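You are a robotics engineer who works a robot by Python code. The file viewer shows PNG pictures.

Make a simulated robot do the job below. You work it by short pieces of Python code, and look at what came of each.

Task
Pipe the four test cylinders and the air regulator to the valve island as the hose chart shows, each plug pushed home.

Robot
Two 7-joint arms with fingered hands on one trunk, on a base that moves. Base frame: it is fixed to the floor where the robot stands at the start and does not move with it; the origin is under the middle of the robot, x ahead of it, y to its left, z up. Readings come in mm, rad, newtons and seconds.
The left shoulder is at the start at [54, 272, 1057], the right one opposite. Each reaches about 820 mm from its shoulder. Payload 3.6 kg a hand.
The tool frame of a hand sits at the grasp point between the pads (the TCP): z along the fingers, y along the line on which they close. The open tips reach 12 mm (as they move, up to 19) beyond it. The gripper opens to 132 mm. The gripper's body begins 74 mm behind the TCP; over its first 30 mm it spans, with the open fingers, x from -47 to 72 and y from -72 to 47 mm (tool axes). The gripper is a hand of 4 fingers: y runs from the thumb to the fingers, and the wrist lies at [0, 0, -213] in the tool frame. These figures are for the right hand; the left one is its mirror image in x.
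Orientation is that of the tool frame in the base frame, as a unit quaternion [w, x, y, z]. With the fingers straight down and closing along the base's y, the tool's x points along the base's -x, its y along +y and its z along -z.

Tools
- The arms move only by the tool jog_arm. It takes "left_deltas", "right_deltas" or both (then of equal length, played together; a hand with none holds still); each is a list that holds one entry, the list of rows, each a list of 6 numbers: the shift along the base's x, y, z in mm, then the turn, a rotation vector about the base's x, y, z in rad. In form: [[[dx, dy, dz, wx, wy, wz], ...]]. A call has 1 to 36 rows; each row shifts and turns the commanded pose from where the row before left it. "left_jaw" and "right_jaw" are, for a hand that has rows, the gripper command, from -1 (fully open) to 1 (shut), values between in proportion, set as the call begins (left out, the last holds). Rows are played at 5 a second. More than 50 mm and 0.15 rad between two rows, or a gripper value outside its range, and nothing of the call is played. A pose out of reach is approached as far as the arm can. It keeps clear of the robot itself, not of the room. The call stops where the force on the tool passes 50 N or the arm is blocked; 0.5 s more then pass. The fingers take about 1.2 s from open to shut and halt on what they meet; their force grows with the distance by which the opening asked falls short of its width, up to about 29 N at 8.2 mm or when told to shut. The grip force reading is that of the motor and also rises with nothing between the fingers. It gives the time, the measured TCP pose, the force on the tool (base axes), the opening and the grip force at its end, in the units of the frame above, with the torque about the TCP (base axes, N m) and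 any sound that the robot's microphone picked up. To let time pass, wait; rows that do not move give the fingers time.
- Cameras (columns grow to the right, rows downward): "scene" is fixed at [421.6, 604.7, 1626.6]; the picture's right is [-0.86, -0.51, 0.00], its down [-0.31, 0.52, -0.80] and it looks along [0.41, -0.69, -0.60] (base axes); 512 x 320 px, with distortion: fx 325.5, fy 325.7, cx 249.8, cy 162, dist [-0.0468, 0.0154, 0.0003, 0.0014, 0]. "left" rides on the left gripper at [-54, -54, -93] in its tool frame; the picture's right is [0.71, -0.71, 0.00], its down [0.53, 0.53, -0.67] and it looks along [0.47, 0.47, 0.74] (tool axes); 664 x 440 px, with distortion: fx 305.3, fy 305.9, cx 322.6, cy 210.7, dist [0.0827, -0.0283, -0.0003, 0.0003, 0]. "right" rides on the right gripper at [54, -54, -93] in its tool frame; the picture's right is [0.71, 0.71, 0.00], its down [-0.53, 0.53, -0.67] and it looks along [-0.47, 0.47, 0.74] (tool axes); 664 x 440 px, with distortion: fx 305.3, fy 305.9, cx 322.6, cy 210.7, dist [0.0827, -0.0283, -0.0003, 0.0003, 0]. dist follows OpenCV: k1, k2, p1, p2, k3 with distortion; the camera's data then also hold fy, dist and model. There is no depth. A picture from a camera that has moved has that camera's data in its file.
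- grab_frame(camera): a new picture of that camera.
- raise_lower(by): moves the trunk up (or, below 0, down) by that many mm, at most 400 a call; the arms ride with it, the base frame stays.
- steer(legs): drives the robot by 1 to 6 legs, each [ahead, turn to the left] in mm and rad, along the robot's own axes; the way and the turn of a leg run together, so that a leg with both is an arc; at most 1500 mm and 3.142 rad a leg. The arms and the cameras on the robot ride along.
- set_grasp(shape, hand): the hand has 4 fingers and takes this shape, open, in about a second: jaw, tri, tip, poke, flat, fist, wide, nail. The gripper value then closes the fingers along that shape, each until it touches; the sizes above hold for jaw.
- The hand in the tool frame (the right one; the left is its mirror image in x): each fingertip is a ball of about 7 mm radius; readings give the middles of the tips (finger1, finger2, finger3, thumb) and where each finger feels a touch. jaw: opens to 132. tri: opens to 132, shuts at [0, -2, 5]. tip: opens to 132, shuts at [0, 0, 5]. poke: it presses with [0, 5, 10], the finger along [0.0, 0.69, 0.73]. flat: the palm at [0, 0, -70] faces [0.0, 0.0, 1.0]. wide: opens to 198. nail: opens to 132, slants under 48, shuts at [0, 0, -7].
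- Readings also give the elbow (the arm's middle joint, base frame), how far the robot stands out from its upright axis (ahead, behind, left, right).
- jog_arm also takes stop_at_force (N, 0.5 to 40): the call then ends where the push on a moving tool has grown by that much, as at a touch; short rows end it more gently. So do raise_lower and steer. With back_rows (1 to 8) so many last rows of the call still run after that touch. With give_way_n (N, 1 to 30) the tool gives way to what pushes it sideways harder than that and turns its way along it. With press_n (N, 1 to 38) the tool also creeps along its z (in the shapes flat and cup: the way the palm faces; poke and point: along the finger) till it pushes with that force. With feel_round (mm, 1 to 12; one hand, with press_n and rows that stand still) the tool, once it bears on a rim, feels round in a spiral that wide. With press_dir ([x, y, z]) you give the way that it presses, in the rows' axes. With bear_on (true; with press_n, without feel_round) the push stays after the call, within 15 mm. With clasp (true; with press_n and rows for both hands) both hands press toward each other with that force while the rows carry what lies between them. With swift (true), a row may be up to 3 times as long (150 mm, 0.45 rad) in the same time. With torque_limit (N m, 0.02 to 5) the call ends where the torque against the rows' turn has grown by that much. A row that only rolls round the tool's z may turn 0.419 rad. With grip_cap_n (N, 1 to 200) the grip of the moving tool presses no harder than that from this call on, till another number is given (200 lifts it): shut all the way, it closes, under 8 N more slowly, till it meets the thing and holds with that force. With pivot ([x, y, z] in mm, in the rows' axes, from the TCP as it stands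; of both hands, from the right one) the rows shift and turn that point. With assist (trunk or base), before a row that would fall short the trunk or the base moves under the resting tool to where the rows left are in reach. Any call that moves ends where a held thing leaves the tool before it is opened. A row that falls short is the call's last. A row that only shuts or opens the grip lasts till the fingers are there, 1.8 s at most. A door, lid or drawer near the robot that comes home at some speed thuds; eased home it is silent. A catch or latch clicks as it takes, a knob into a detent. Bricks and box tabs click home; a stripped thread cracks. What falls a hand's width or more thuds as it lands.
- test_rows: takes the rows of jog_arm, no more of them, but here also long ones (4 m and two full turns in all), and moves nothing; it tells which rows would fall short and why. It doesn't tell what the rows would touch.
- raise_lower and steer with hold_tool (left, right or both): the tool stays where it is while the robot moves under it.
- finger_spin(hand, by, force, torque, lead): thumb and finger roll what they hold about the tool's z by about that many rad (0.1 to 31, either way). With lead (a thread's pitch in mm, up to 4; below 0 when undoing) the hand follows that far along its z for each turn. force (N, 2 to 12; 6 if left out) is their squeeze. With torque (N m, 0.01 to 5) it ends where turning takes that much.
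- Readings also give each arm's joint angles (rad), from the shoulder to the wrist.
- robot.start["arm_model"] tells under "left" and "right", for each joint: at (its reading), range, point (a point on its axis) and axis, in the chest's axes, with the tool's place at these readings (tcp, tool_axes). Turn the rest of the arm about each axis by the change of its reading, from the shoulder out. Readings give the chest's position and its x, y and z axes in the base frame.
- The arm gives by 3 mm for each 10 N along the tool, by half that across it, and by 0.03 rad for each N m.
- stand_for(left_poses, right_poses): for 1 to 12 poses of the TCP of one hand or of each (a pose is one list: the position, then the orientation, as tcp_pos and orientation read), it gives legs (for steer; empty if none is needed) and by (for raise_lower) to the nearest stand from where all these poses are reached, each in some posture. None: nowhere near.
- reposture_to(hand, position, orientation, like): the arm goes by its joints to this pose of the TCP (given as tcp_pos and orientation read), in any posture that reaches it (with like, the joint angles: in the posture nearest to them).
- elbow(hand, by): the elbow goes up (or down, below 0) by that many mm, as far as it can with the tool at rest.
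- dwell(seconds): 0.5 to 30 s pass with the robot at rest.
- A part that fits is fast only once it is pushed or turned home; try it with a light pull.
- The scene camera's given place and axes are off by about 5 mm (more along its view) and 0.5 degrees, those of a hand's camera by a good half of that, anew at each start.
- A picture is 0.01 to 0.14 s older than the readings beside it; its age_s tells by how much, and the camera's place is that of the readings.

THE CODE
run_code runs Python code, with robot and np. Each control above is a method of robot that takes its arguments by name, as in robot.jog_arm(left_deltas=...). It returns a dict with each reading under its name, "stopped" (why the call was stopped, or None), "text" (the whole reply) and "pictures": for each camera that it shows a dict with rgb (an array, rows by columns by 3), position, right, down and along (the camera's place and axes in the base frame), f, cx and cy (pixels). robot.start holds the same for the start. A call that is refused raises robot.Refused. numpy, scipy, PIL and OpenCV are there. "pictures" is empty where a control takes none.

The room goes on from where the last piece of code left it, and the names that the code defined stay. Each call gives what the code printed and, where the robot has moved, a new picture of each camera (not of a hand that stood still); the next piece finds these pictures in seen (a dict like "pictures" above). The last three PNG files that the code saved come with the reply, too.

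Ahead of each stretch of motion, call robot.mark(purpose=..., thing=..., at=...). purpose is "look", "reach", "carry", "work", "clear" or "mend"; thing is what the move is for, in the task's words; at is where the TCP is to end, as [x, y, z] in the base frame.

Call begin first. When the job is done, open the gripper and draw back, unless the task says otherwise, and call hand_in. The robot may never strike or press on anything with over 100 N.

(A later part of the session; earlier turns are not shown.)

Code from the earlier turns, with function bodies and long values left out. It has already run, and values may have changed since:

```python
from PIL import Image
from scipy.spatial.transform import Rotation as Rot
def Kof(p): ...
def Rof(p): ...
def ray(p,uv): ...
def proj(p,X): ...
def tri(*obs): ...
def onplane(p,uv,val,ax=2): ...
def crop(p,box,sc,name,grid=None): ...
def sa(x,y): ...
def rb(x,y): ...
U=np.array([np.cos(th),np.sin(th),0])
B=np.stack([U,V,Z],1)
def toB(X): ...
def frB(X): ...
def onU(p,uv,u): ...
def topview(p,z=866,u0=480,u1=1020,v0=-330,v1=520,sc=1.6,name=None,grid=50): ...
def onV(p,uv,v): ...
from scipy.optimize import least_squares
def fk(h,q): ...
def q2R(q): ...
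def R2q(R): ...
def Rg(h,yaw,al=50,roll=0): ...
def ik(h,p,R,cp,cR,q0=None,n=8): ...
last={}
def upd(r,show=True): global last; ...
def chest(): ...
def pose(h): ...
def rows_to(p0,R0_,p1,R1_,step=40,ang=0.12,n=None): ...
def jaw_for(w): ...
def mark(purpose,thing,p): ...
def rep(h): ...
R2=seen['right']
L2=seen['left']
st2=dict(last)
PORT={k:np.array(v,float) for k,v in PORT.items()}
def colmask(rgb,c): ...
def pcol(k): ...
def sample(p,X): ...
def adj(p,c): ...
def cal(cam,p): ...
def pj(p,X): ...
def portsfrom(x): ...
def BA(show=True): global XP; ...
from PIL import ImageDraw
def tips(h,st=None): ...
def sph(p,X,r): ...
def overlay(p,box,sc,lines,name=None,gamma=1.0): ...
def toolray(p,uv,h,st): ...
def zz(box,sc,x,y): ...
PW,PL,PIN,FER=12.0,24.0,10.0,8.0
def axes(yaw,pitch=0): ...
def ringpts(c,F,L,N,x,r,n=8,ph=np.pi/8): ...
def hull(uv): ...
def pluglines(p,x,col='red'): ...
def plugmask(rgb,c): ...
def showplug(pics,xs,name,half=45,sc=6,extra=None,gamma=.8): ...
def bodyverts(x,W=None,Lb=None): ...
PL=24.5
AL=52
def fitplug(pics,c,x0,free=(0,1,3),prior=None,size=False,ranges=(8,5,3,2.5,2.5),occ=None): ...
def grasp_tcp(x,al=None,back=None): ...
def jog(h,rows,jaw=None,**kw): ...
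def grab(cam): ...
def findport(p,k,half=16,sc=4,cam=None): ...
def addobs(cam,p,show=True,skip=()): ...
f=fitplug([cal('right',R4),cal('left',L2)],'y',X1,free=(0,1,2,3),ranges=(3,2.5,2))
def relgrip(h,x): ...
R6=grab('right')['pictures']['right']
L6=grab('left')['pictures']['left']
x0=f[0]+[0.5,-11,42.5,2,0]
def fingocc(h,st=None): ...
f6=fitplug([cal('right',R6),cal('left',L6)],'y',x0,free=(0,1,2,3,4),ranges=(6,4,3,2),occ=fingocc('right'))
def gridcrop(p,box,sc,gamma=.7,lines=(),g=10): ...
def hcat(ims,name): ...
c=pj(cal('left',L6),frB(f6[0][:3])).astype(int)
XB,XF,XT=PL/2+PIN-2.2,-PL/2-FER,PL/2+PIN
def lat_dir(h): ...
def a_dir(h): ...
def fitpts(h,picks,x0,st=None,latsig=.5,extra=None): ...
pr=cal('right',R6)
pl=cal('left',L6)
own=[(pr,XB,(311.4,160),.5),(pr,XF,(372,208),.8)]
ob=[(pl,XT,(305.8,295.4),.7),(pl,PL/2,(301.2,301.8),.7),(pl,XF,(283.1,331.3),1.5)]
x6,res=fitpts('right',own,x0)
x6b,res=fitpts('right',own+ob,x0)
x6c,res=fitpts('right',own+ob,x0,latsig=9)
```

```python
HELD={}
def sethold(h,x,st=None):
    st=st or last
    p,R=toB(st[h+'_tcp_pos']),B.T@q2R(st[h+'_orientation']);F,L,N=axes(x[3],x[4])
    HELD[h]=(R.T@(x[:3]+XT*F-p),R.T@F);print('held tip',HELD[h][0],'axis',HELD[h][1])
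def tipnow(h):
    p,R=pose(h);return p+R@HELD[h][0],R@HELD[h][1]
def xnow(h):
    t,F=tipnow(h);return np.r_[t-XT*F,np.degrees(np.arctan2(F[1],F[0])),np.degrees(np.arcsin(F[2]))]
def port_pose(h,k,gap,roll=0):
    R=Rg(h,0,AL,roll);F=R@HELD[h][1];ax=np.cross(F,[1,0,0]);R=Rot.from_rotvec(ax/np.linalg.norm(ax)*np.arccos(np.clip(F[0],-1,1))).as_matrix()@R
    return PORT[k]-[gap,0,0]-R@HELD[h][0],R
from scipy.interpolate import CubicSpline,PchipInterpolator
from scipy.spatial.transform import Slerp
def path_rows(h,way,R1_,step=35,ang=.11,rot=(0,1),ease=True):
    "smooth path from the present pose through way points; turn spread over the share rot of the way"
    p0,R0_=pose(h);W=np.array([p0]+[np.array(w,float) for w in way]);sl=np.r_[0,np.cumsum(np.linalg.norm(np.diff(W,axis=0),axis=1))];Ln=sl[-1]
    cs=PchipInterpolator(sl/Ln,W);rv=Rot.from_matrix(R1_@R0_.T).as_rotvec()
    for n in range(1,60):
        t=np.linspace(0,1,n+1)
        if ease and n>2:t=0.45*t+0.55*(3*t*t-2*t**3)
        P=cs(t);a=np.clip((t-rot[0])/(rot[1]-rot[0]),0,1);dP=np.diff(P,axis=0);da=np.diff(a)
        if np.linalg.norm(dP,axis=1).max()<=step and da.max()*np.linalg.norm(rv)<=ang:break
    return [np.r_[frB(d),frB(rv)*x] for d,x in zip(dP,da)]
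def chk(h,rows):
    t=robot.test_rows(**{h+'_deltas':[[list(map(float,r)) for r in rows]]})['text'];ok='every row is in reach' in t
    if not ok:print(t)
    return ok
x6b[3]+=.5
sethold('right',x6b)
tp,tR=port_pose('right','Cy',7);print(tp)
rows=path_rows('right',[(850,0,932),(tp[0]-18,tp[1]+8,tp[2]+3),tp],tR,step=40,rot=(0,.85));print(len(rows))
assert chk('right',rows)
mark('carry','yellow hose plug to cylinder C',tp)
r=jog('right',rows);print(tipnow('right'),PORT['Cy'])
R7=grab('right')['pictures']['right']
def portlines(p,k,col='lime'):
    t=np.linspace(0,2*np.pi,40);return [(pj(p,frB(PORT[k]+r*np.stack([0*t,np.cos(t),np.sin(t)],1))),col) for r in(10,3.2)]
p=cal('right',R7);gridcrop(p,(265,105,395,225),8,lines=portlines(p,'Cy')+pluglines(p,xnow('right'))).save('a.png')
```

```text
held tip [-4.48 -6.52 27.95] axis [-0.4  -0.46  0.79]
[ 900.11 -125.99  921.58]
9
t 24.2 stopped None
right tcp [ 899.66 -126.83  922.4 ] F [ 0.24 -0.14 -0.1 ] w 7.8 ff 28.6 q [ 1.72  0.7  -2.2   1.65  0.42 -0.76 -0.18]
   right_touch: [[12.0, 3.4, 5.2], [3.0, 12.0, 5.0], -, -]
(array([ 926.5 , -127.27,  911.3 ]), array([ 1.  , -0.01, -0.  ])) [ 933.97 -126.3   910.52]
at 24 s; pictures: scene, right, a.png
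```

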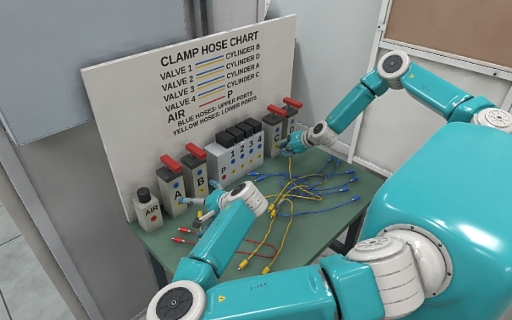

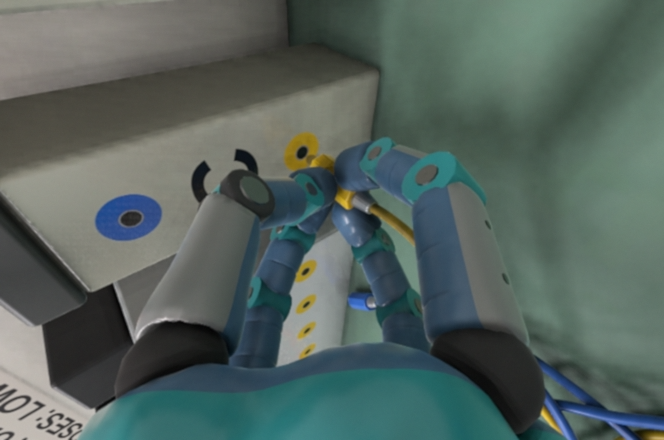

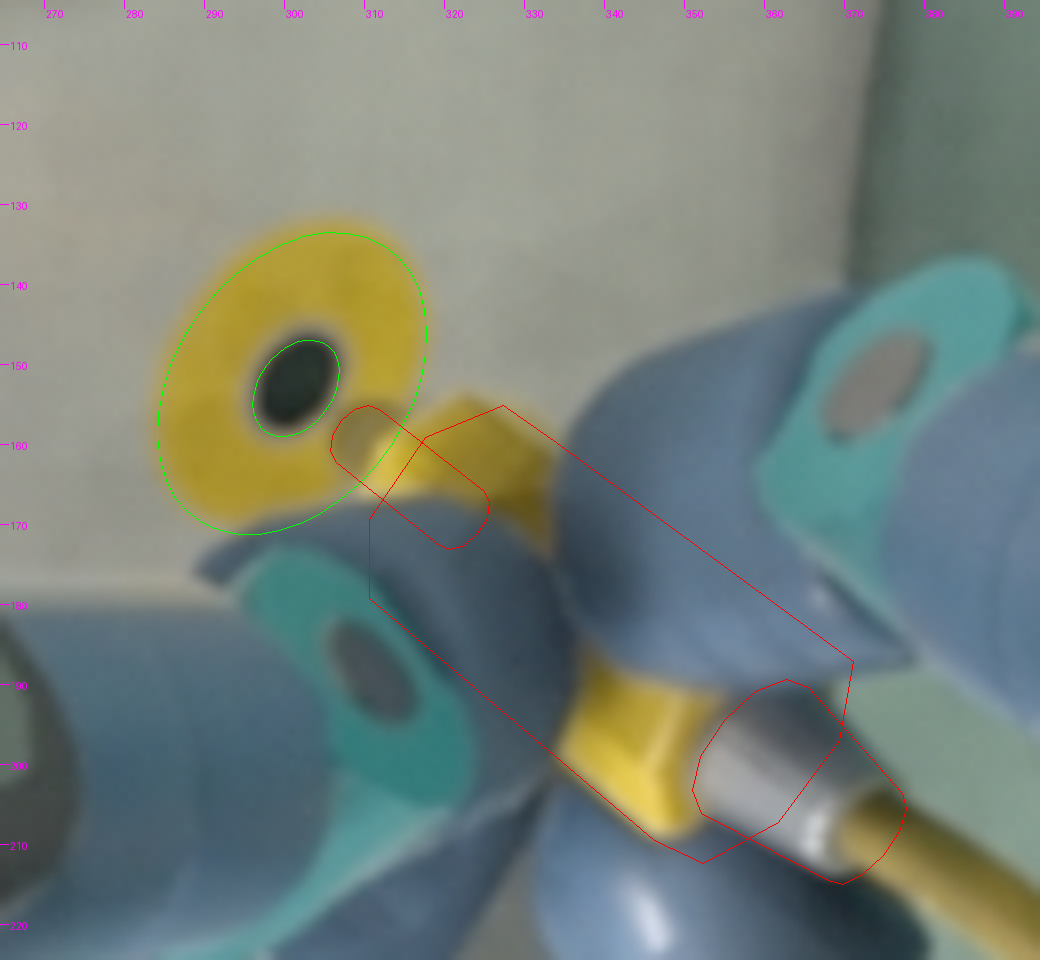

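```python
def fw(d): return np.r_[frB(d),0,0,0]
t,_=tipnow('right');e=PORT['Cy']-t
mark('work','yellow hose plug into cylinder C',pose('right')[0]+[17,0,0])
r=jog('right',[fw([3,e[1],e[2]])]+[fw([2.5,0,0])]*7,stop_at_force=6)
print(tipnow('right')[0]-PORT['Cy'],last['right_torque'],last['right_fingertips'])
def view_in(h,k,name='a.png',model=True):
    p=cal(h,grab(h)['pictures'][h]);box=(265,105,395,225) if h=='right' else (250,95,380,215)
    gridcrop(p,box,8,lines=portlines(p,k)+(pluglines(p,xnow(h)) if model else [])).save(name);return p
view_in('right','Cy');
```

```text
t 25.9 stopped stopped in row 5 (right hand): the force on the tool changed by as much as was asked; the commanded pose now lies on the row's line, as far along as the tool got
right tcp [ 908.29 -126.19  921.3 ] F [-1.61 -0.95  1.8 ] w 7.8 ff 28.2 q [ 1.72  0.69 -2.2   1.61  0.43 -0.73 -0.2 ]
   right_touch: [[13.3, 3.6, 6.1], [2.7, 11.8, 5.3], -, -]
[ 1.18 -0.35 -0.27] [-0.03, -0.04, -0.04] [[13.7, -0.3, 3.9], [-0.3, 14.1, 4.1], [-5.2, 0.6, 4.9], [0.1, -3.1, 3.1]]
at 26 s; pictures: scene, right, a.png
```

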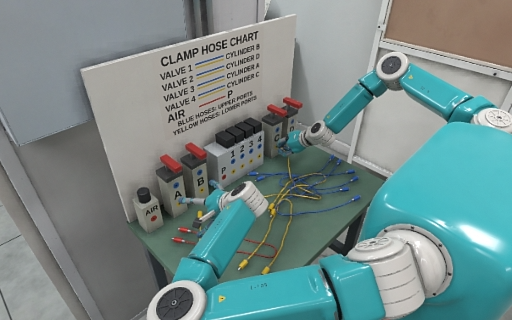

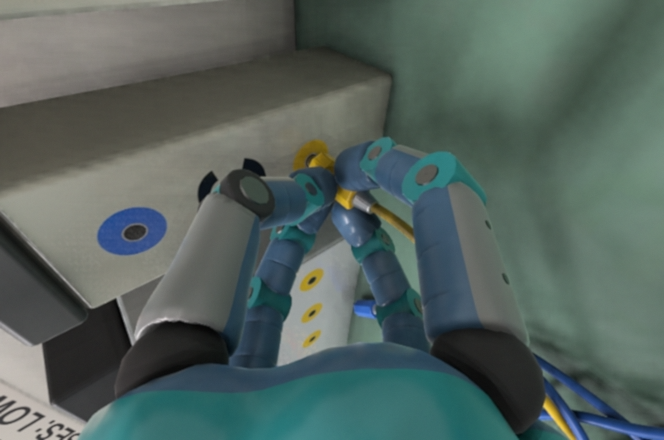

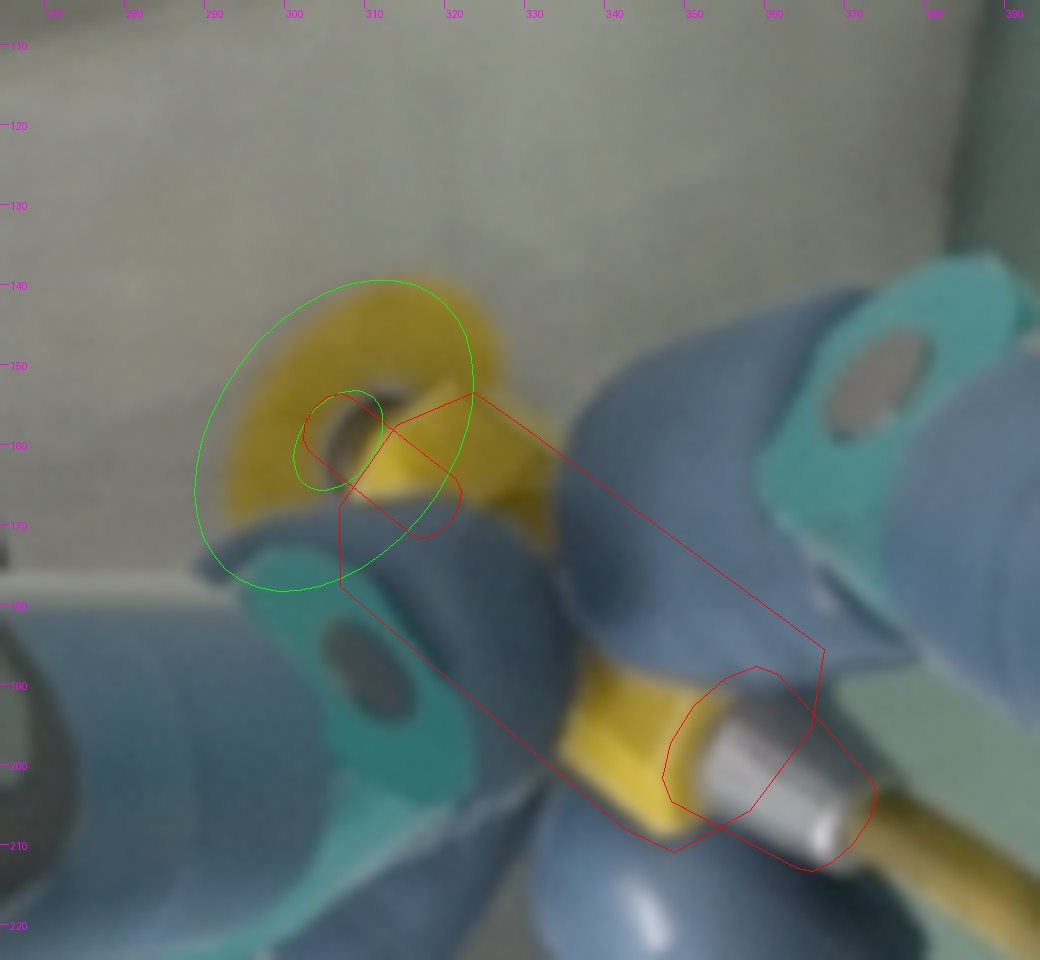

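```python
print(r['text'])
def campose_from(h,st=None):
    "camera data made from a tool reading"
    st=st or last;p=dict(REF[h][0]);Rr=q2R(REF[h][1][h+'_orientation']);pr_=np.array(REF[h][1][h+'_tcp_pos'])
    R=q2R(st[h+'_orientation']);p['position']=np.array(st[h+'_tcp_pos'])+R@Rr.T@(p['position']-pr_)
    for k in('right','down','along'):p[k]=R@Rr.T@p[k]
    return p
REF={'right':(R2,st2),'left':(L2,st2)}
g1=grab('right');R8=g1['pictures']['right'];print(g1.keys(),R8['age_s'])
print(toB(R8['position']),toB(seen['right']['position']),toB(campose_from('right')['position']))
print(R8['along'],seen['right']['along'],campose_from('right')['along'])
p=cal('right',R8);gridcrop(p,(265,105,395,225),8,lines=portlines(p,'Cy')).save('a.png')
```

```text
time_s: 25.9
left_tcp_pos: [848.6, 114.9, 990.0]
left_orientation: [-0.111, 0.785, -0.452, 0.409]
left_wrist_force: [0.6, 0.0, 0.3]
left_torque: [0.02, 0.02, 0.0]
left_grip_width: 132.0
left_finger_force: 0.0
left_shape: jaw
left_fingertips: [[-73.5, -0.1, 5.2], [-0.3, 72.3, 4.6], [73.0, -0.6, 4.9], [-0.2, -73.0, 5.3]]
left_joint angles: [0.892, 1.11, -0.984, 2.206, 0.482, -1.319, -1.026]
left_elbow: [636.9, 442.7, 1131.8]
right_tcp_pos: [845.3, -355.5, 921.3]
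right_orientation: [0.384, -0.249, 0.863, -0.212]
right_wrist_force: [-1.8, -0.5, 1.8]
right_torque: [-0.03, -0.04, -0.04]
right_grip_width: 7.8
right_finger_force: 28.2
right_shape: jaw
right_fingertips: [[13.7, -0.3, 3.9], [-0.3, 14.1, 4.1], [-5.2, 0.6, 4.9], [0.1, -3.1, 3.1]]
right_touch: [[13.3, 3.6, 6.1], [2.7, 11.8, 5.3], -, -]
right_joint angles: [1.717, 0.686, -2.196, 1.609, 0.433, -0.735, -0.199]
right_elbow: [519.0, -437.6, 1262.1]
right joints allow a turn about the tool's z of: [5.236, -3.142]
trunk travel left (down, up): [-468.0, 207.0]
robot x, y, heading: [280.5, -0.7, -0.254]
stands out: [652.0, 261.0, 585.0, 433.0]
chest position: [285.3, -2.9, 1191.7]
chest axes: [[0.9666, -0.2557, -0.0169], [0.2557, 0.9667, 0.0001], [0.0163, -0.0044, 0.9999]]
stopped in row 5 (right hand): the force on the tool changed by as much as was asked; the commanded pose now lies on the row's line, as far along as the tool got
dict_keys(['stopped', 'text', 'taken', 'pictures']) 0.028
[ 837.73 -205.19  978.  ] [ 837.73 -205.19  978.  ] [ 838.71 -204.79  979.62]
[ 0.72  0.52 -0.46] [ 0.72  0.52 -0.46] [ 0.72  0.52 -0.46]
at 26 s; pictures: a.png
```

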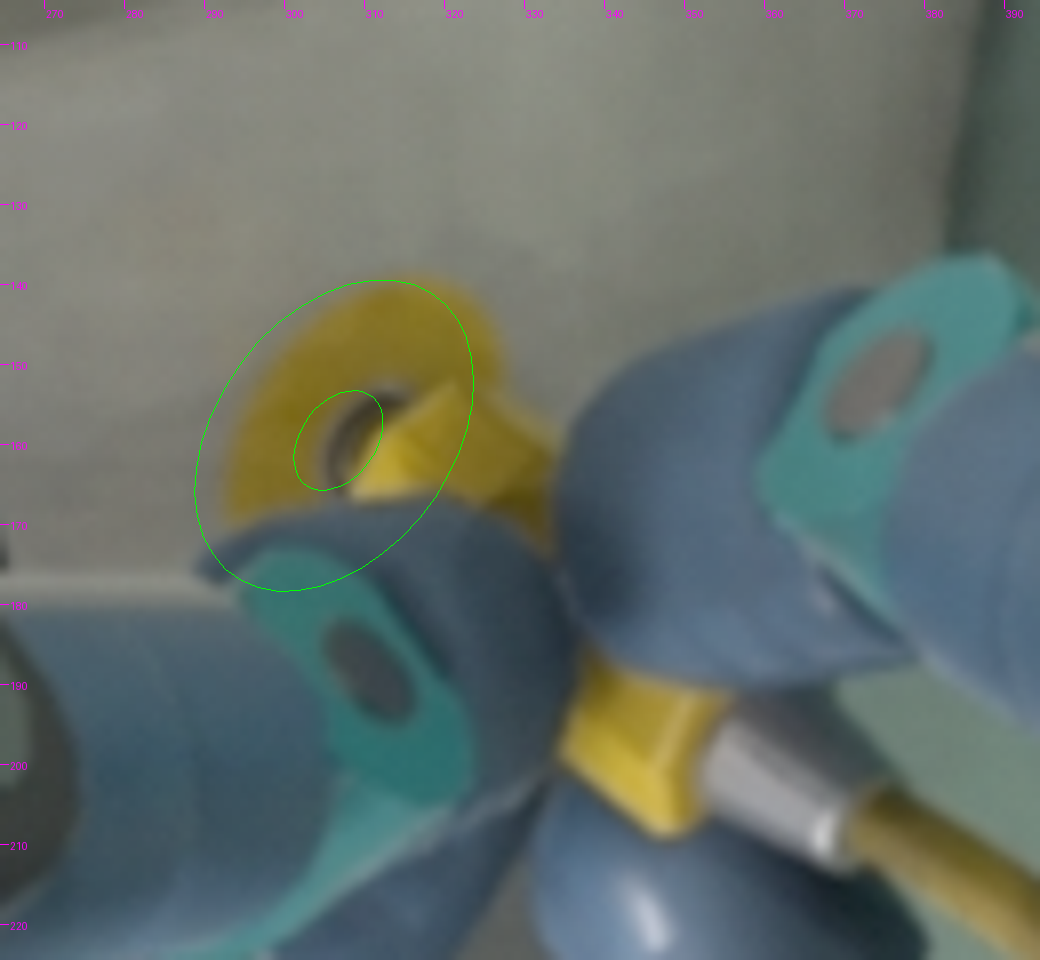

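```python
r=jog('right',[np.zeros(6)]*3,press_n=14,press_dir=list(U),feel_round=2)
print(r['text'].split('chest axes')[1]);print(tipnow('right')[0]-PORT['Cy'],last['right_torque'],last['right_fingertips'])
def view_in(h,k,name='a.png',model=True):
    p=grab(h)['pictures'][h];q=campose_from(h);print('cam diff',toB(p['position']-q['position']));q['rgb']=p['rgb'];p=cal(h,q);box=(265,105,395,225) if h=='right' else (250,95,380,215)
    gridcrop(p,box,8,lines=portlines(p,k)+(pluglines(p,xnow(h)) if model else [])).save(name);return p
view_in('right','Cy');
```

```text
t 43.0 stopped None
right tcp [ 909.15 -125.55  920.9 ] F [ 0.66 -1.69 -0.6 ] w 7.8 ff 29.0 q [ 1.7   0.69 -2.17  1.61  0.44 -0.74 -0.23]
   right_touch: [[13.1, 2.9, 5.6], [3.1, 12.2, 6.0], -, -]
   the right tool went since the first touch: [1.1, 0.0, 0.5]
: [[0.9666, -0.2557, -0.0173], [0.2557, 0.9667, 0.0003], [0.0167, -0.0047, 0.9999]]
[ 2.04  0.2  -0.67] [0.0, 0.06, -0.11] [[14.9, -0.1, 3.9], [-0.3, 14.1, 4.1], [-5.2, 0.6, 4.9], [0.1, -3.1, 3.1]]
cam diff [ 0.44 -0.33 -0.74]
at 43 s; pictures: scene, a.png
```

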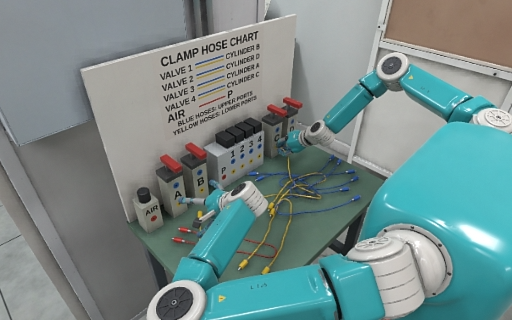

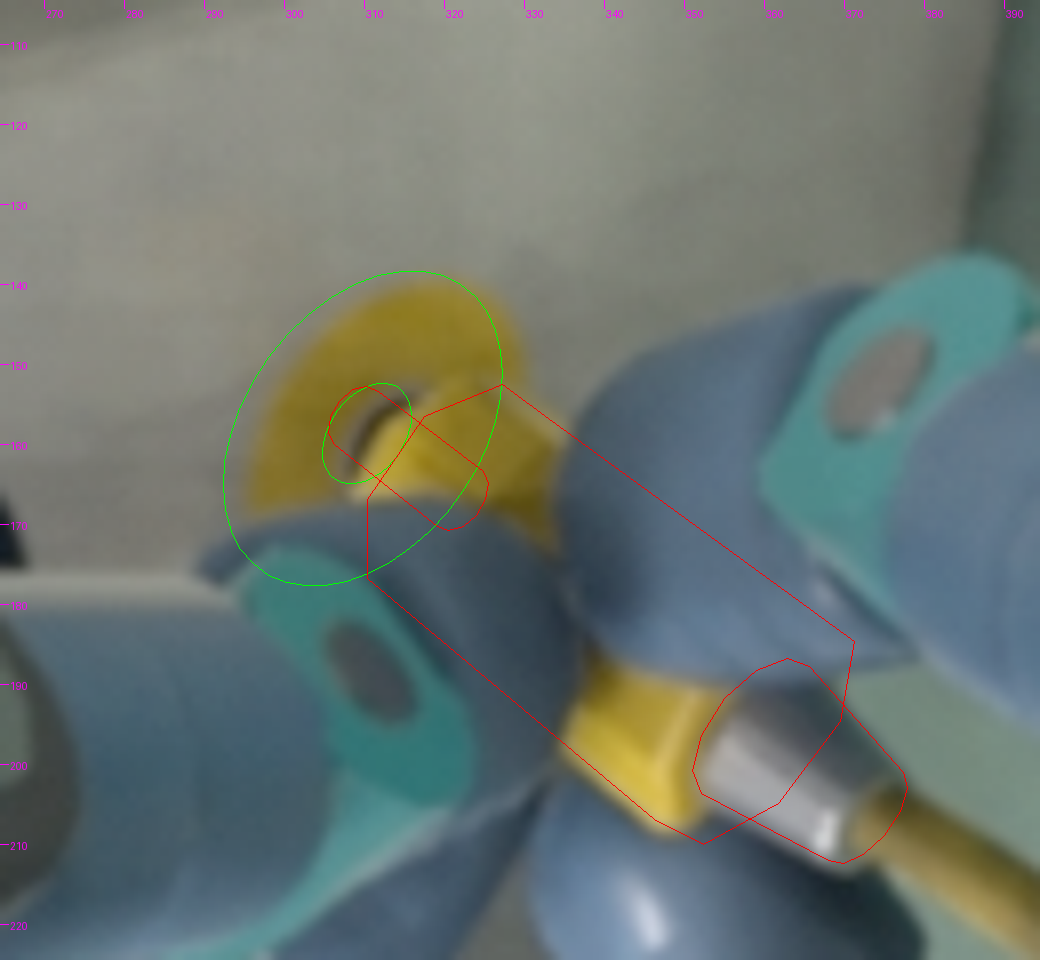

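```python
r=jog('right',[fw([2,-.5,0])]+[fw([2,0,0])]*6,stop_at_force=22)
print(r['text'].split('chest axes')[1]);print(tipnow('right')[0]-PORT['Cy'],last['right_torque'],last['right_fingertips'])
view_in('right','Cy');
```

```text
t 44.7 stopped None
right tcp [ 915.33 -125.04  922.  ] F [-17.83  -4.95   2.8 ] w 7.9 ff 29.0 q [ 1.7   0.68 -2.17  1.57  0.48 -0.7  -0.26]
   right_touch: [[13.2, 2.8, 6.9], [2.9, 12.0, 6.1], -, -]
   heard: snap
: [[0.9666, -0.2557, -0.0149], [0.2557, 0.9667, 0.0004], [0.0143, -0.0042, 0.9999]]
heard: snap
[8.13 0.78 0.21] [-0.04, 0.2, -0.13] [[14.9, -0.1, 3.9], [0.8, 13.8, 2.6], [-5.2, 0.6, 4.9], [0.1, -3.1, 3.1]]
cam diff [-1.85 -0.64 -0.33]
at 45 s; pictures: scene, right, a.png
```

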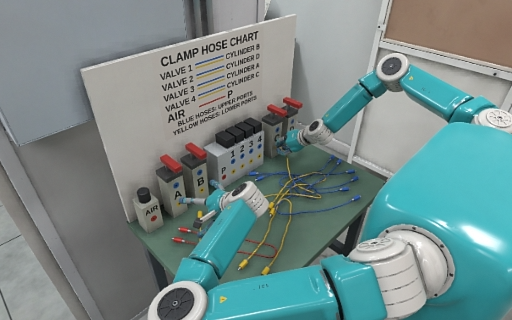

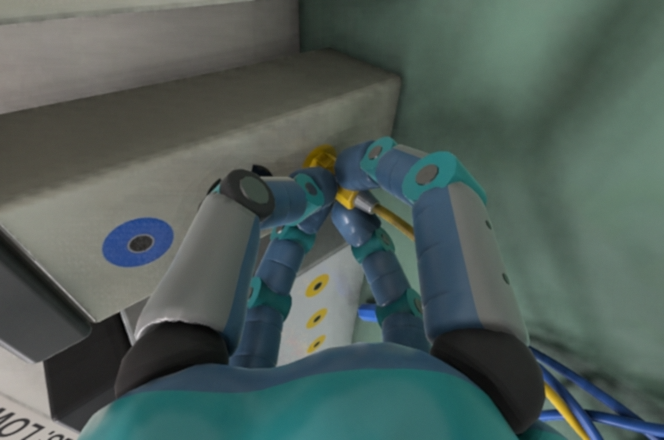

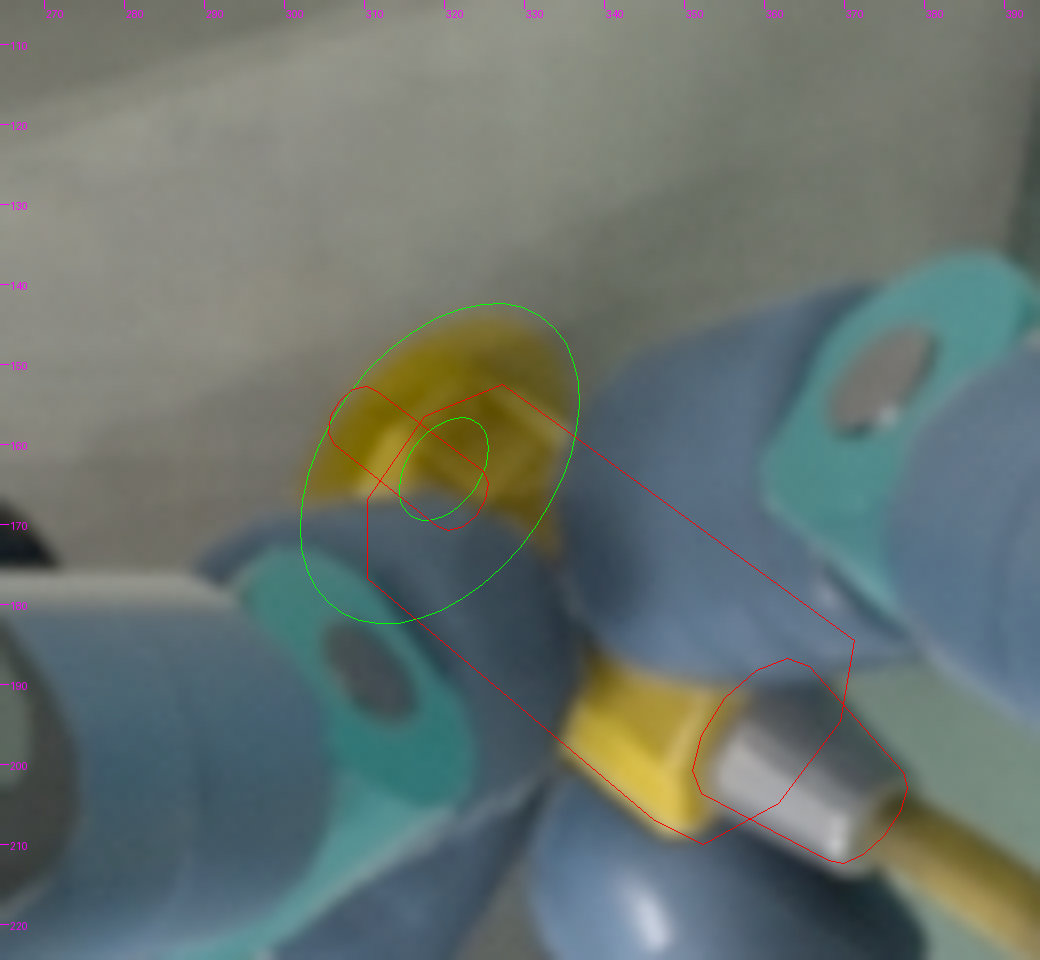

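```python
r=jog('right',[fw([-4,-.5,0]),fw([-3.5,-.5,.3]),np.zeros(6),np.zeros(6)]);print(tipnow('right')[0]-PORT['Cy'])
r=jog('right',[fw([-1.5,0,0]),np.zeros(6),np.zeros(6),np.zeros(6)]);print(tipnow('right')[0]-PORT['Cy']);print(r['text'].split('chest axes')[1])
view_in('right','Cy');
```

```text
t 45.6 stopped None
right tcp [ 915.12 -125.41  922.3 ] F [-3.11 -1.55 -1.6 ] w 7.8 ff 29.6 q [ 1.7   0.69 -2.17  1.58  0.46 -0.72 -0.25]
   right_touch: [[12.5, 2.7, 7.2], [3.9, 12.2, 5.9], -, -]
[7.95 0.55 0.58]
t 46.9 stopped None
right tcp [ 914.92 -125.46  922.2 ] F [ 1.8  -0.55  0.3 ] w 7.8 ff 29.2 q [ 1.7   0.69 -2.17  1.58  0.45 -0.73 -0.24]
   right_touch: [[12.9, 2.8, 5.7], [2.6, 12.3, 5.9], -, -]
[7.83 0.36 0.67]
: [[0.9666, -0.2557, -0.0173], [0.2557, 0.9667, 0.0], [0.0167, -0.0044, 0.9998]]
cam diff [-1.08 -0.79 -0.96]
at 47 s; pictures: scene, a.png
```

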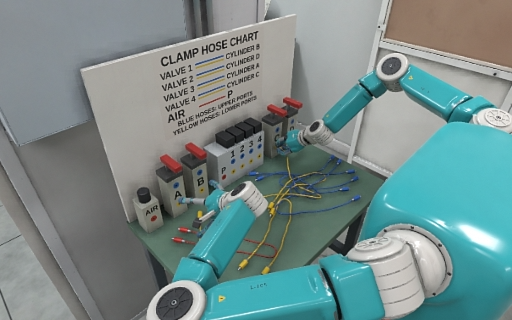

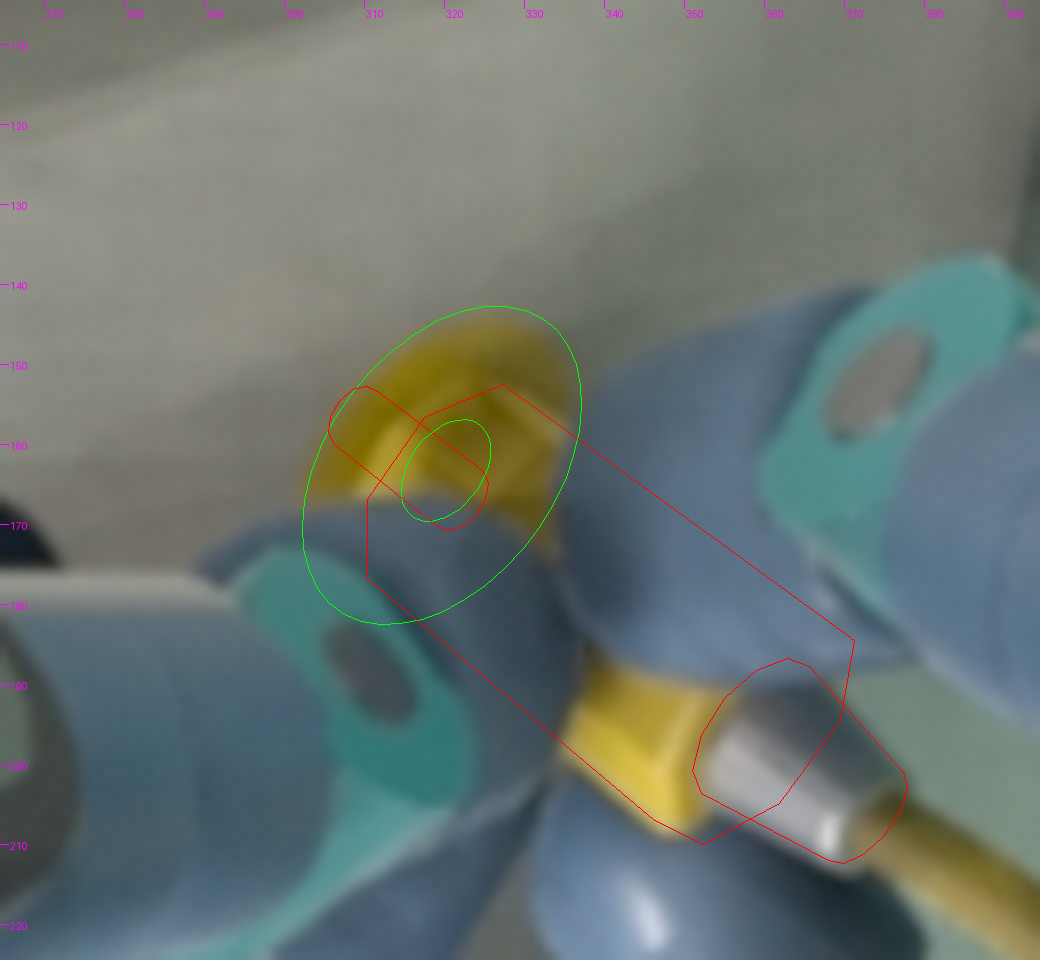

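```python
r=jog('right',[fw([-1.5,0,0]),np.zeros(6),np.zeros(6)]);print(tipnow('right')[0]-PORT['Cy'])
def pic(cam):
    p=grab(cam)['pictures'][cam];return cal(cam,p)
pl=pic('left');ps=pic('scene')
Image.fromarray(pl['rgb']).resize((1328,880),Image.BICUBIC).save('a.png')
topview(ps,z=866,name='b.png')
```

```text
t 47.6 stopped None
right tcp [ 915.19 -125.7   921.1 ] F [ 3.43 -0.85 -1.2 ] w 7.8 ff 29.5 q [ 1.7   0.69 -2.16  1.59  0.44 -0.73 -0.24]
   right_touch: [[13.4, 3.3, 6.4], [3.0, 12.0, 5.7], -, -]
[ 8.11  0.12 -0.41]
at 48 s; pictures: scene, a.png, b.png
```

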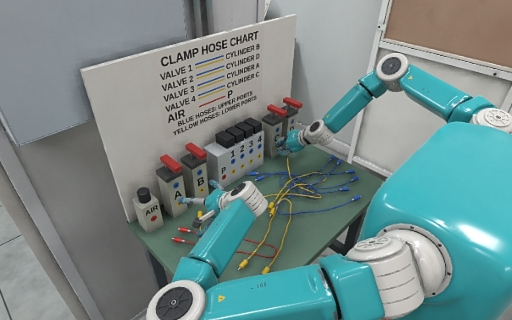

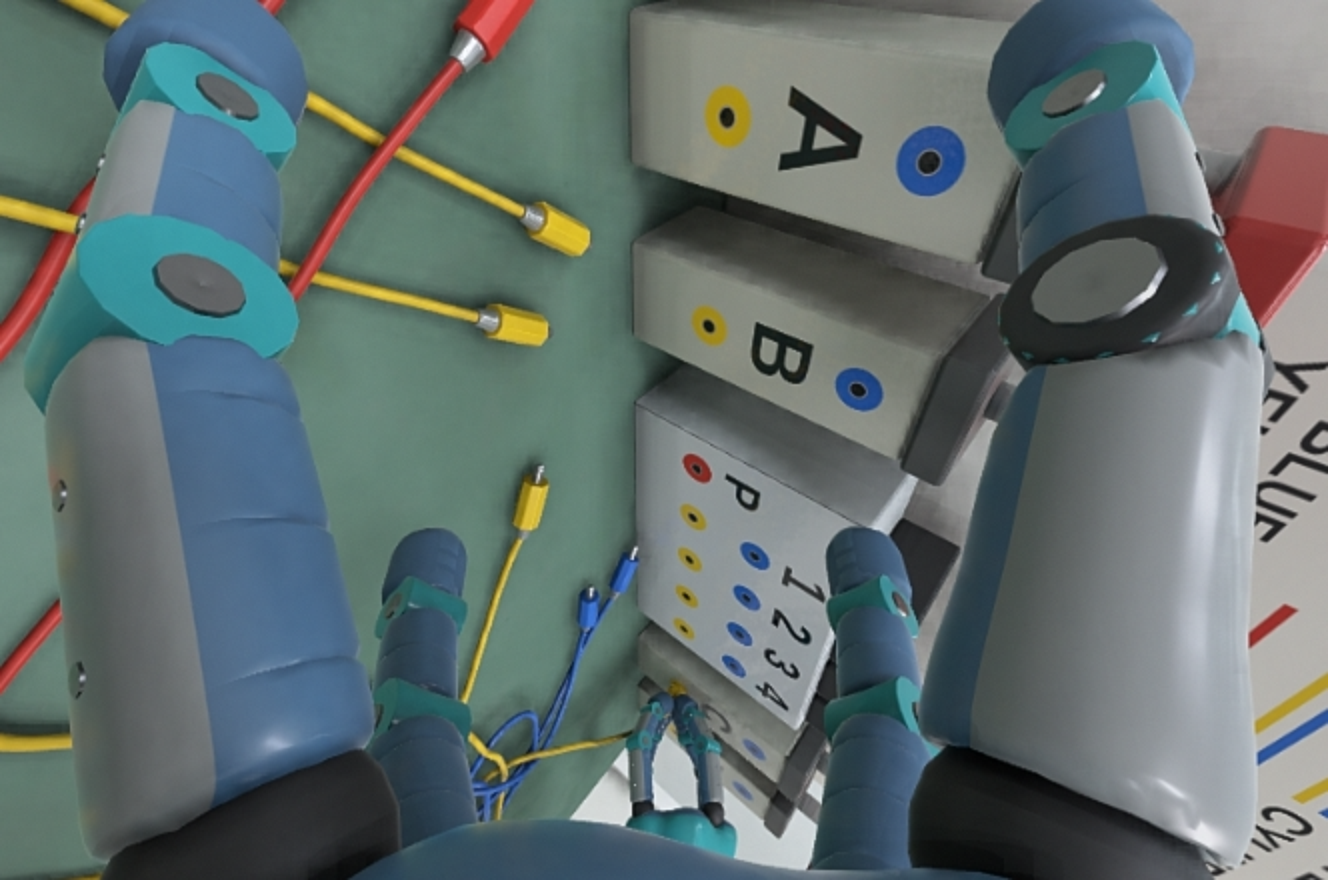

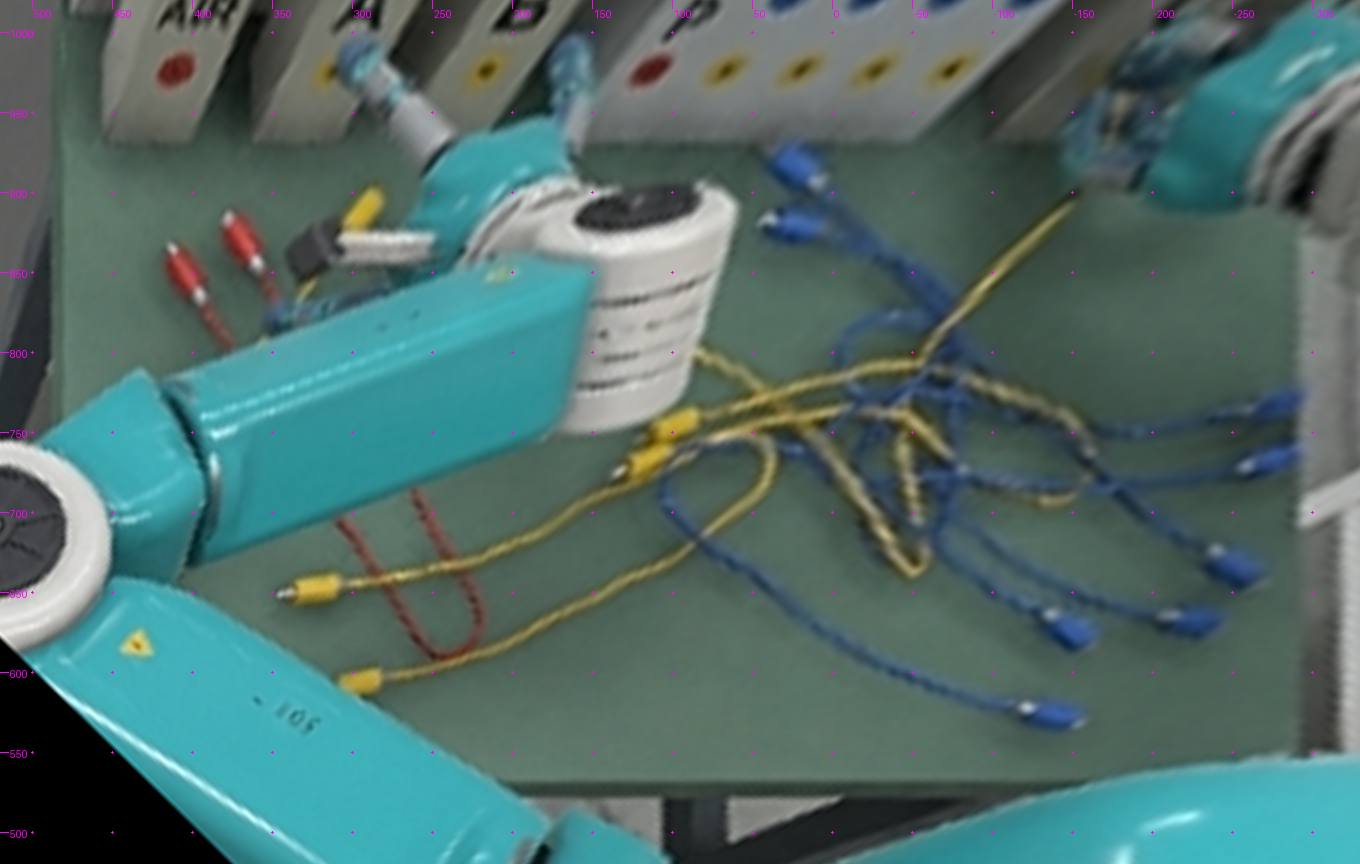

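```python
mark('clear','yellow hose plug in cylinder C',(840,-120,985))
r=jog('right',[fw([1.5,0,0])],jaw=jaw_for(36))
rows=path_rows('right',[(900,-125.7,938),(830,-120,990)],Rg('right',10,AL),step=30,rot=(.3,1))
r=jog('right',rows)
pr=pic('right');pl=pic('left');ps=pic('scene')
Image.fromarray(pr['rgb']).resize((1328,880),Image.BICUBIC).save('a.png')
topview(ps,z=866,u0=540,u1=940,v0=-310,v1=230,sc=2.6,name='b.png')
```

```text
t 48.3 stopped None
right tcp [ 914.11 -125.89  923.2 ] F [ 2.92 -0.88  1.6 ] w 11.7 ff 0.1 q [ 1.7   0.69 -2.16  1.59  0.45 -0.73 -0.24]
   right_touch: [[14.2, 4.5, 5.0], [3.4, 13.6, 4.9], -, -]
t 49.9 stopped None
right tcp [ 830.23 -119.44  989.7 ] F [1.48 0.29 0.2 ] w 35.6 ff 0.0 q [ 1.88  0.92 -2.19  2.04  0.38 -0.82 -0.26]
at 50 s; pictures: scene, right, a.png, b.png
```

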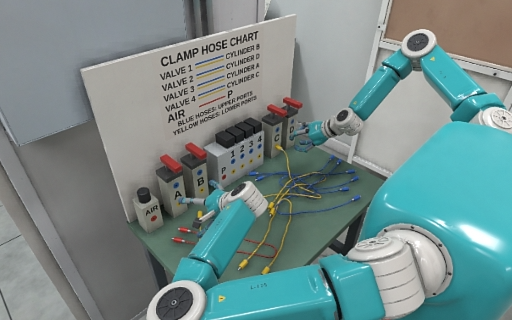

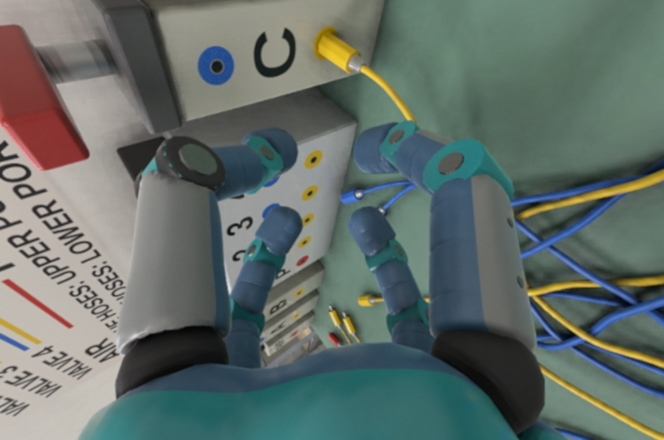

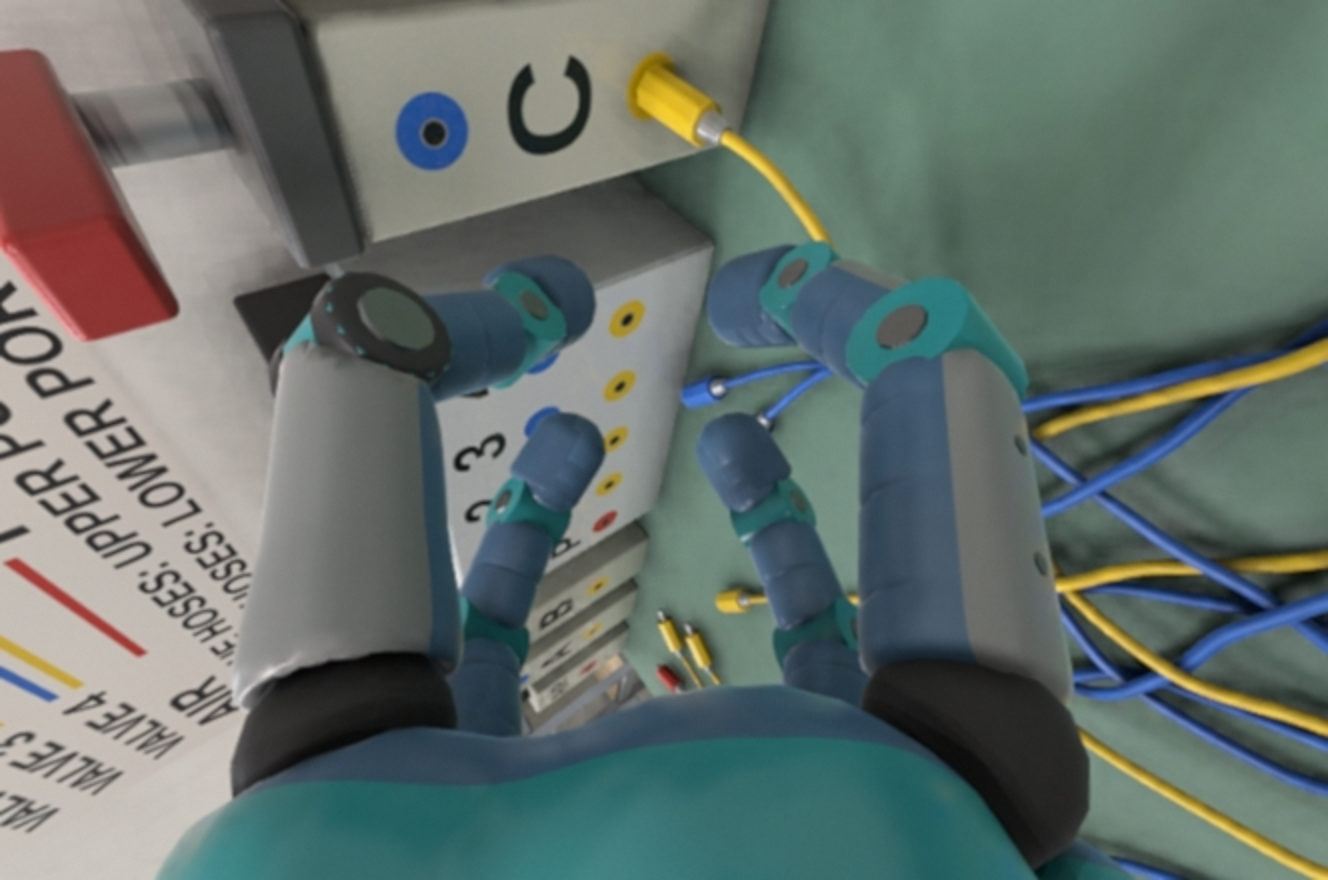

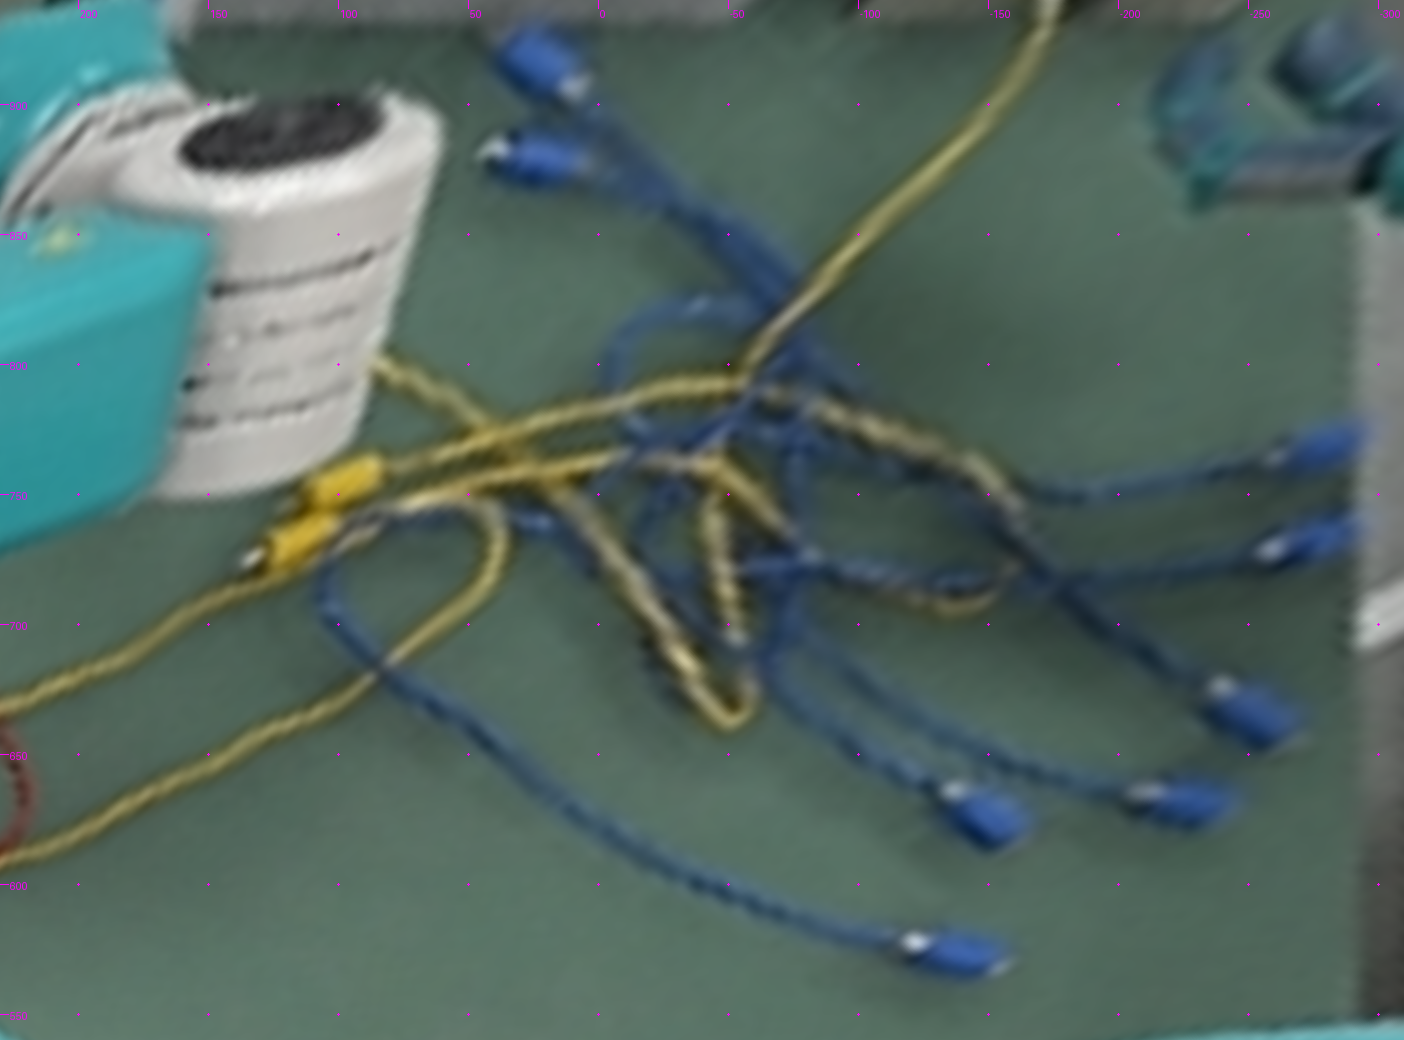

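```python
R9=pr
xs_=np.r_[PORT['Cy']-[PL/2,0,0],0,0]
fs=fitplug([pr],'y',xs_,free=(0,),ranges=(3,2));print(fs[0][:3]-xs_[:3])
hcat([gridcrop(pr,(300,15,380,90),9,lines=pluglines(pr,xs_)+portlines(pr,'Cy')),gridcrop(pr,(300,15,380,90),9)],'a.png')
gridcrop(pr,(500,140,664,440),4).save('b.png')
gridcrop(pl,(215,215,345,420),6).save('c.png')
```

```text
[1.57 0.   0.  ]
at 50 s; pictures: a.png, b.png, c.png
```

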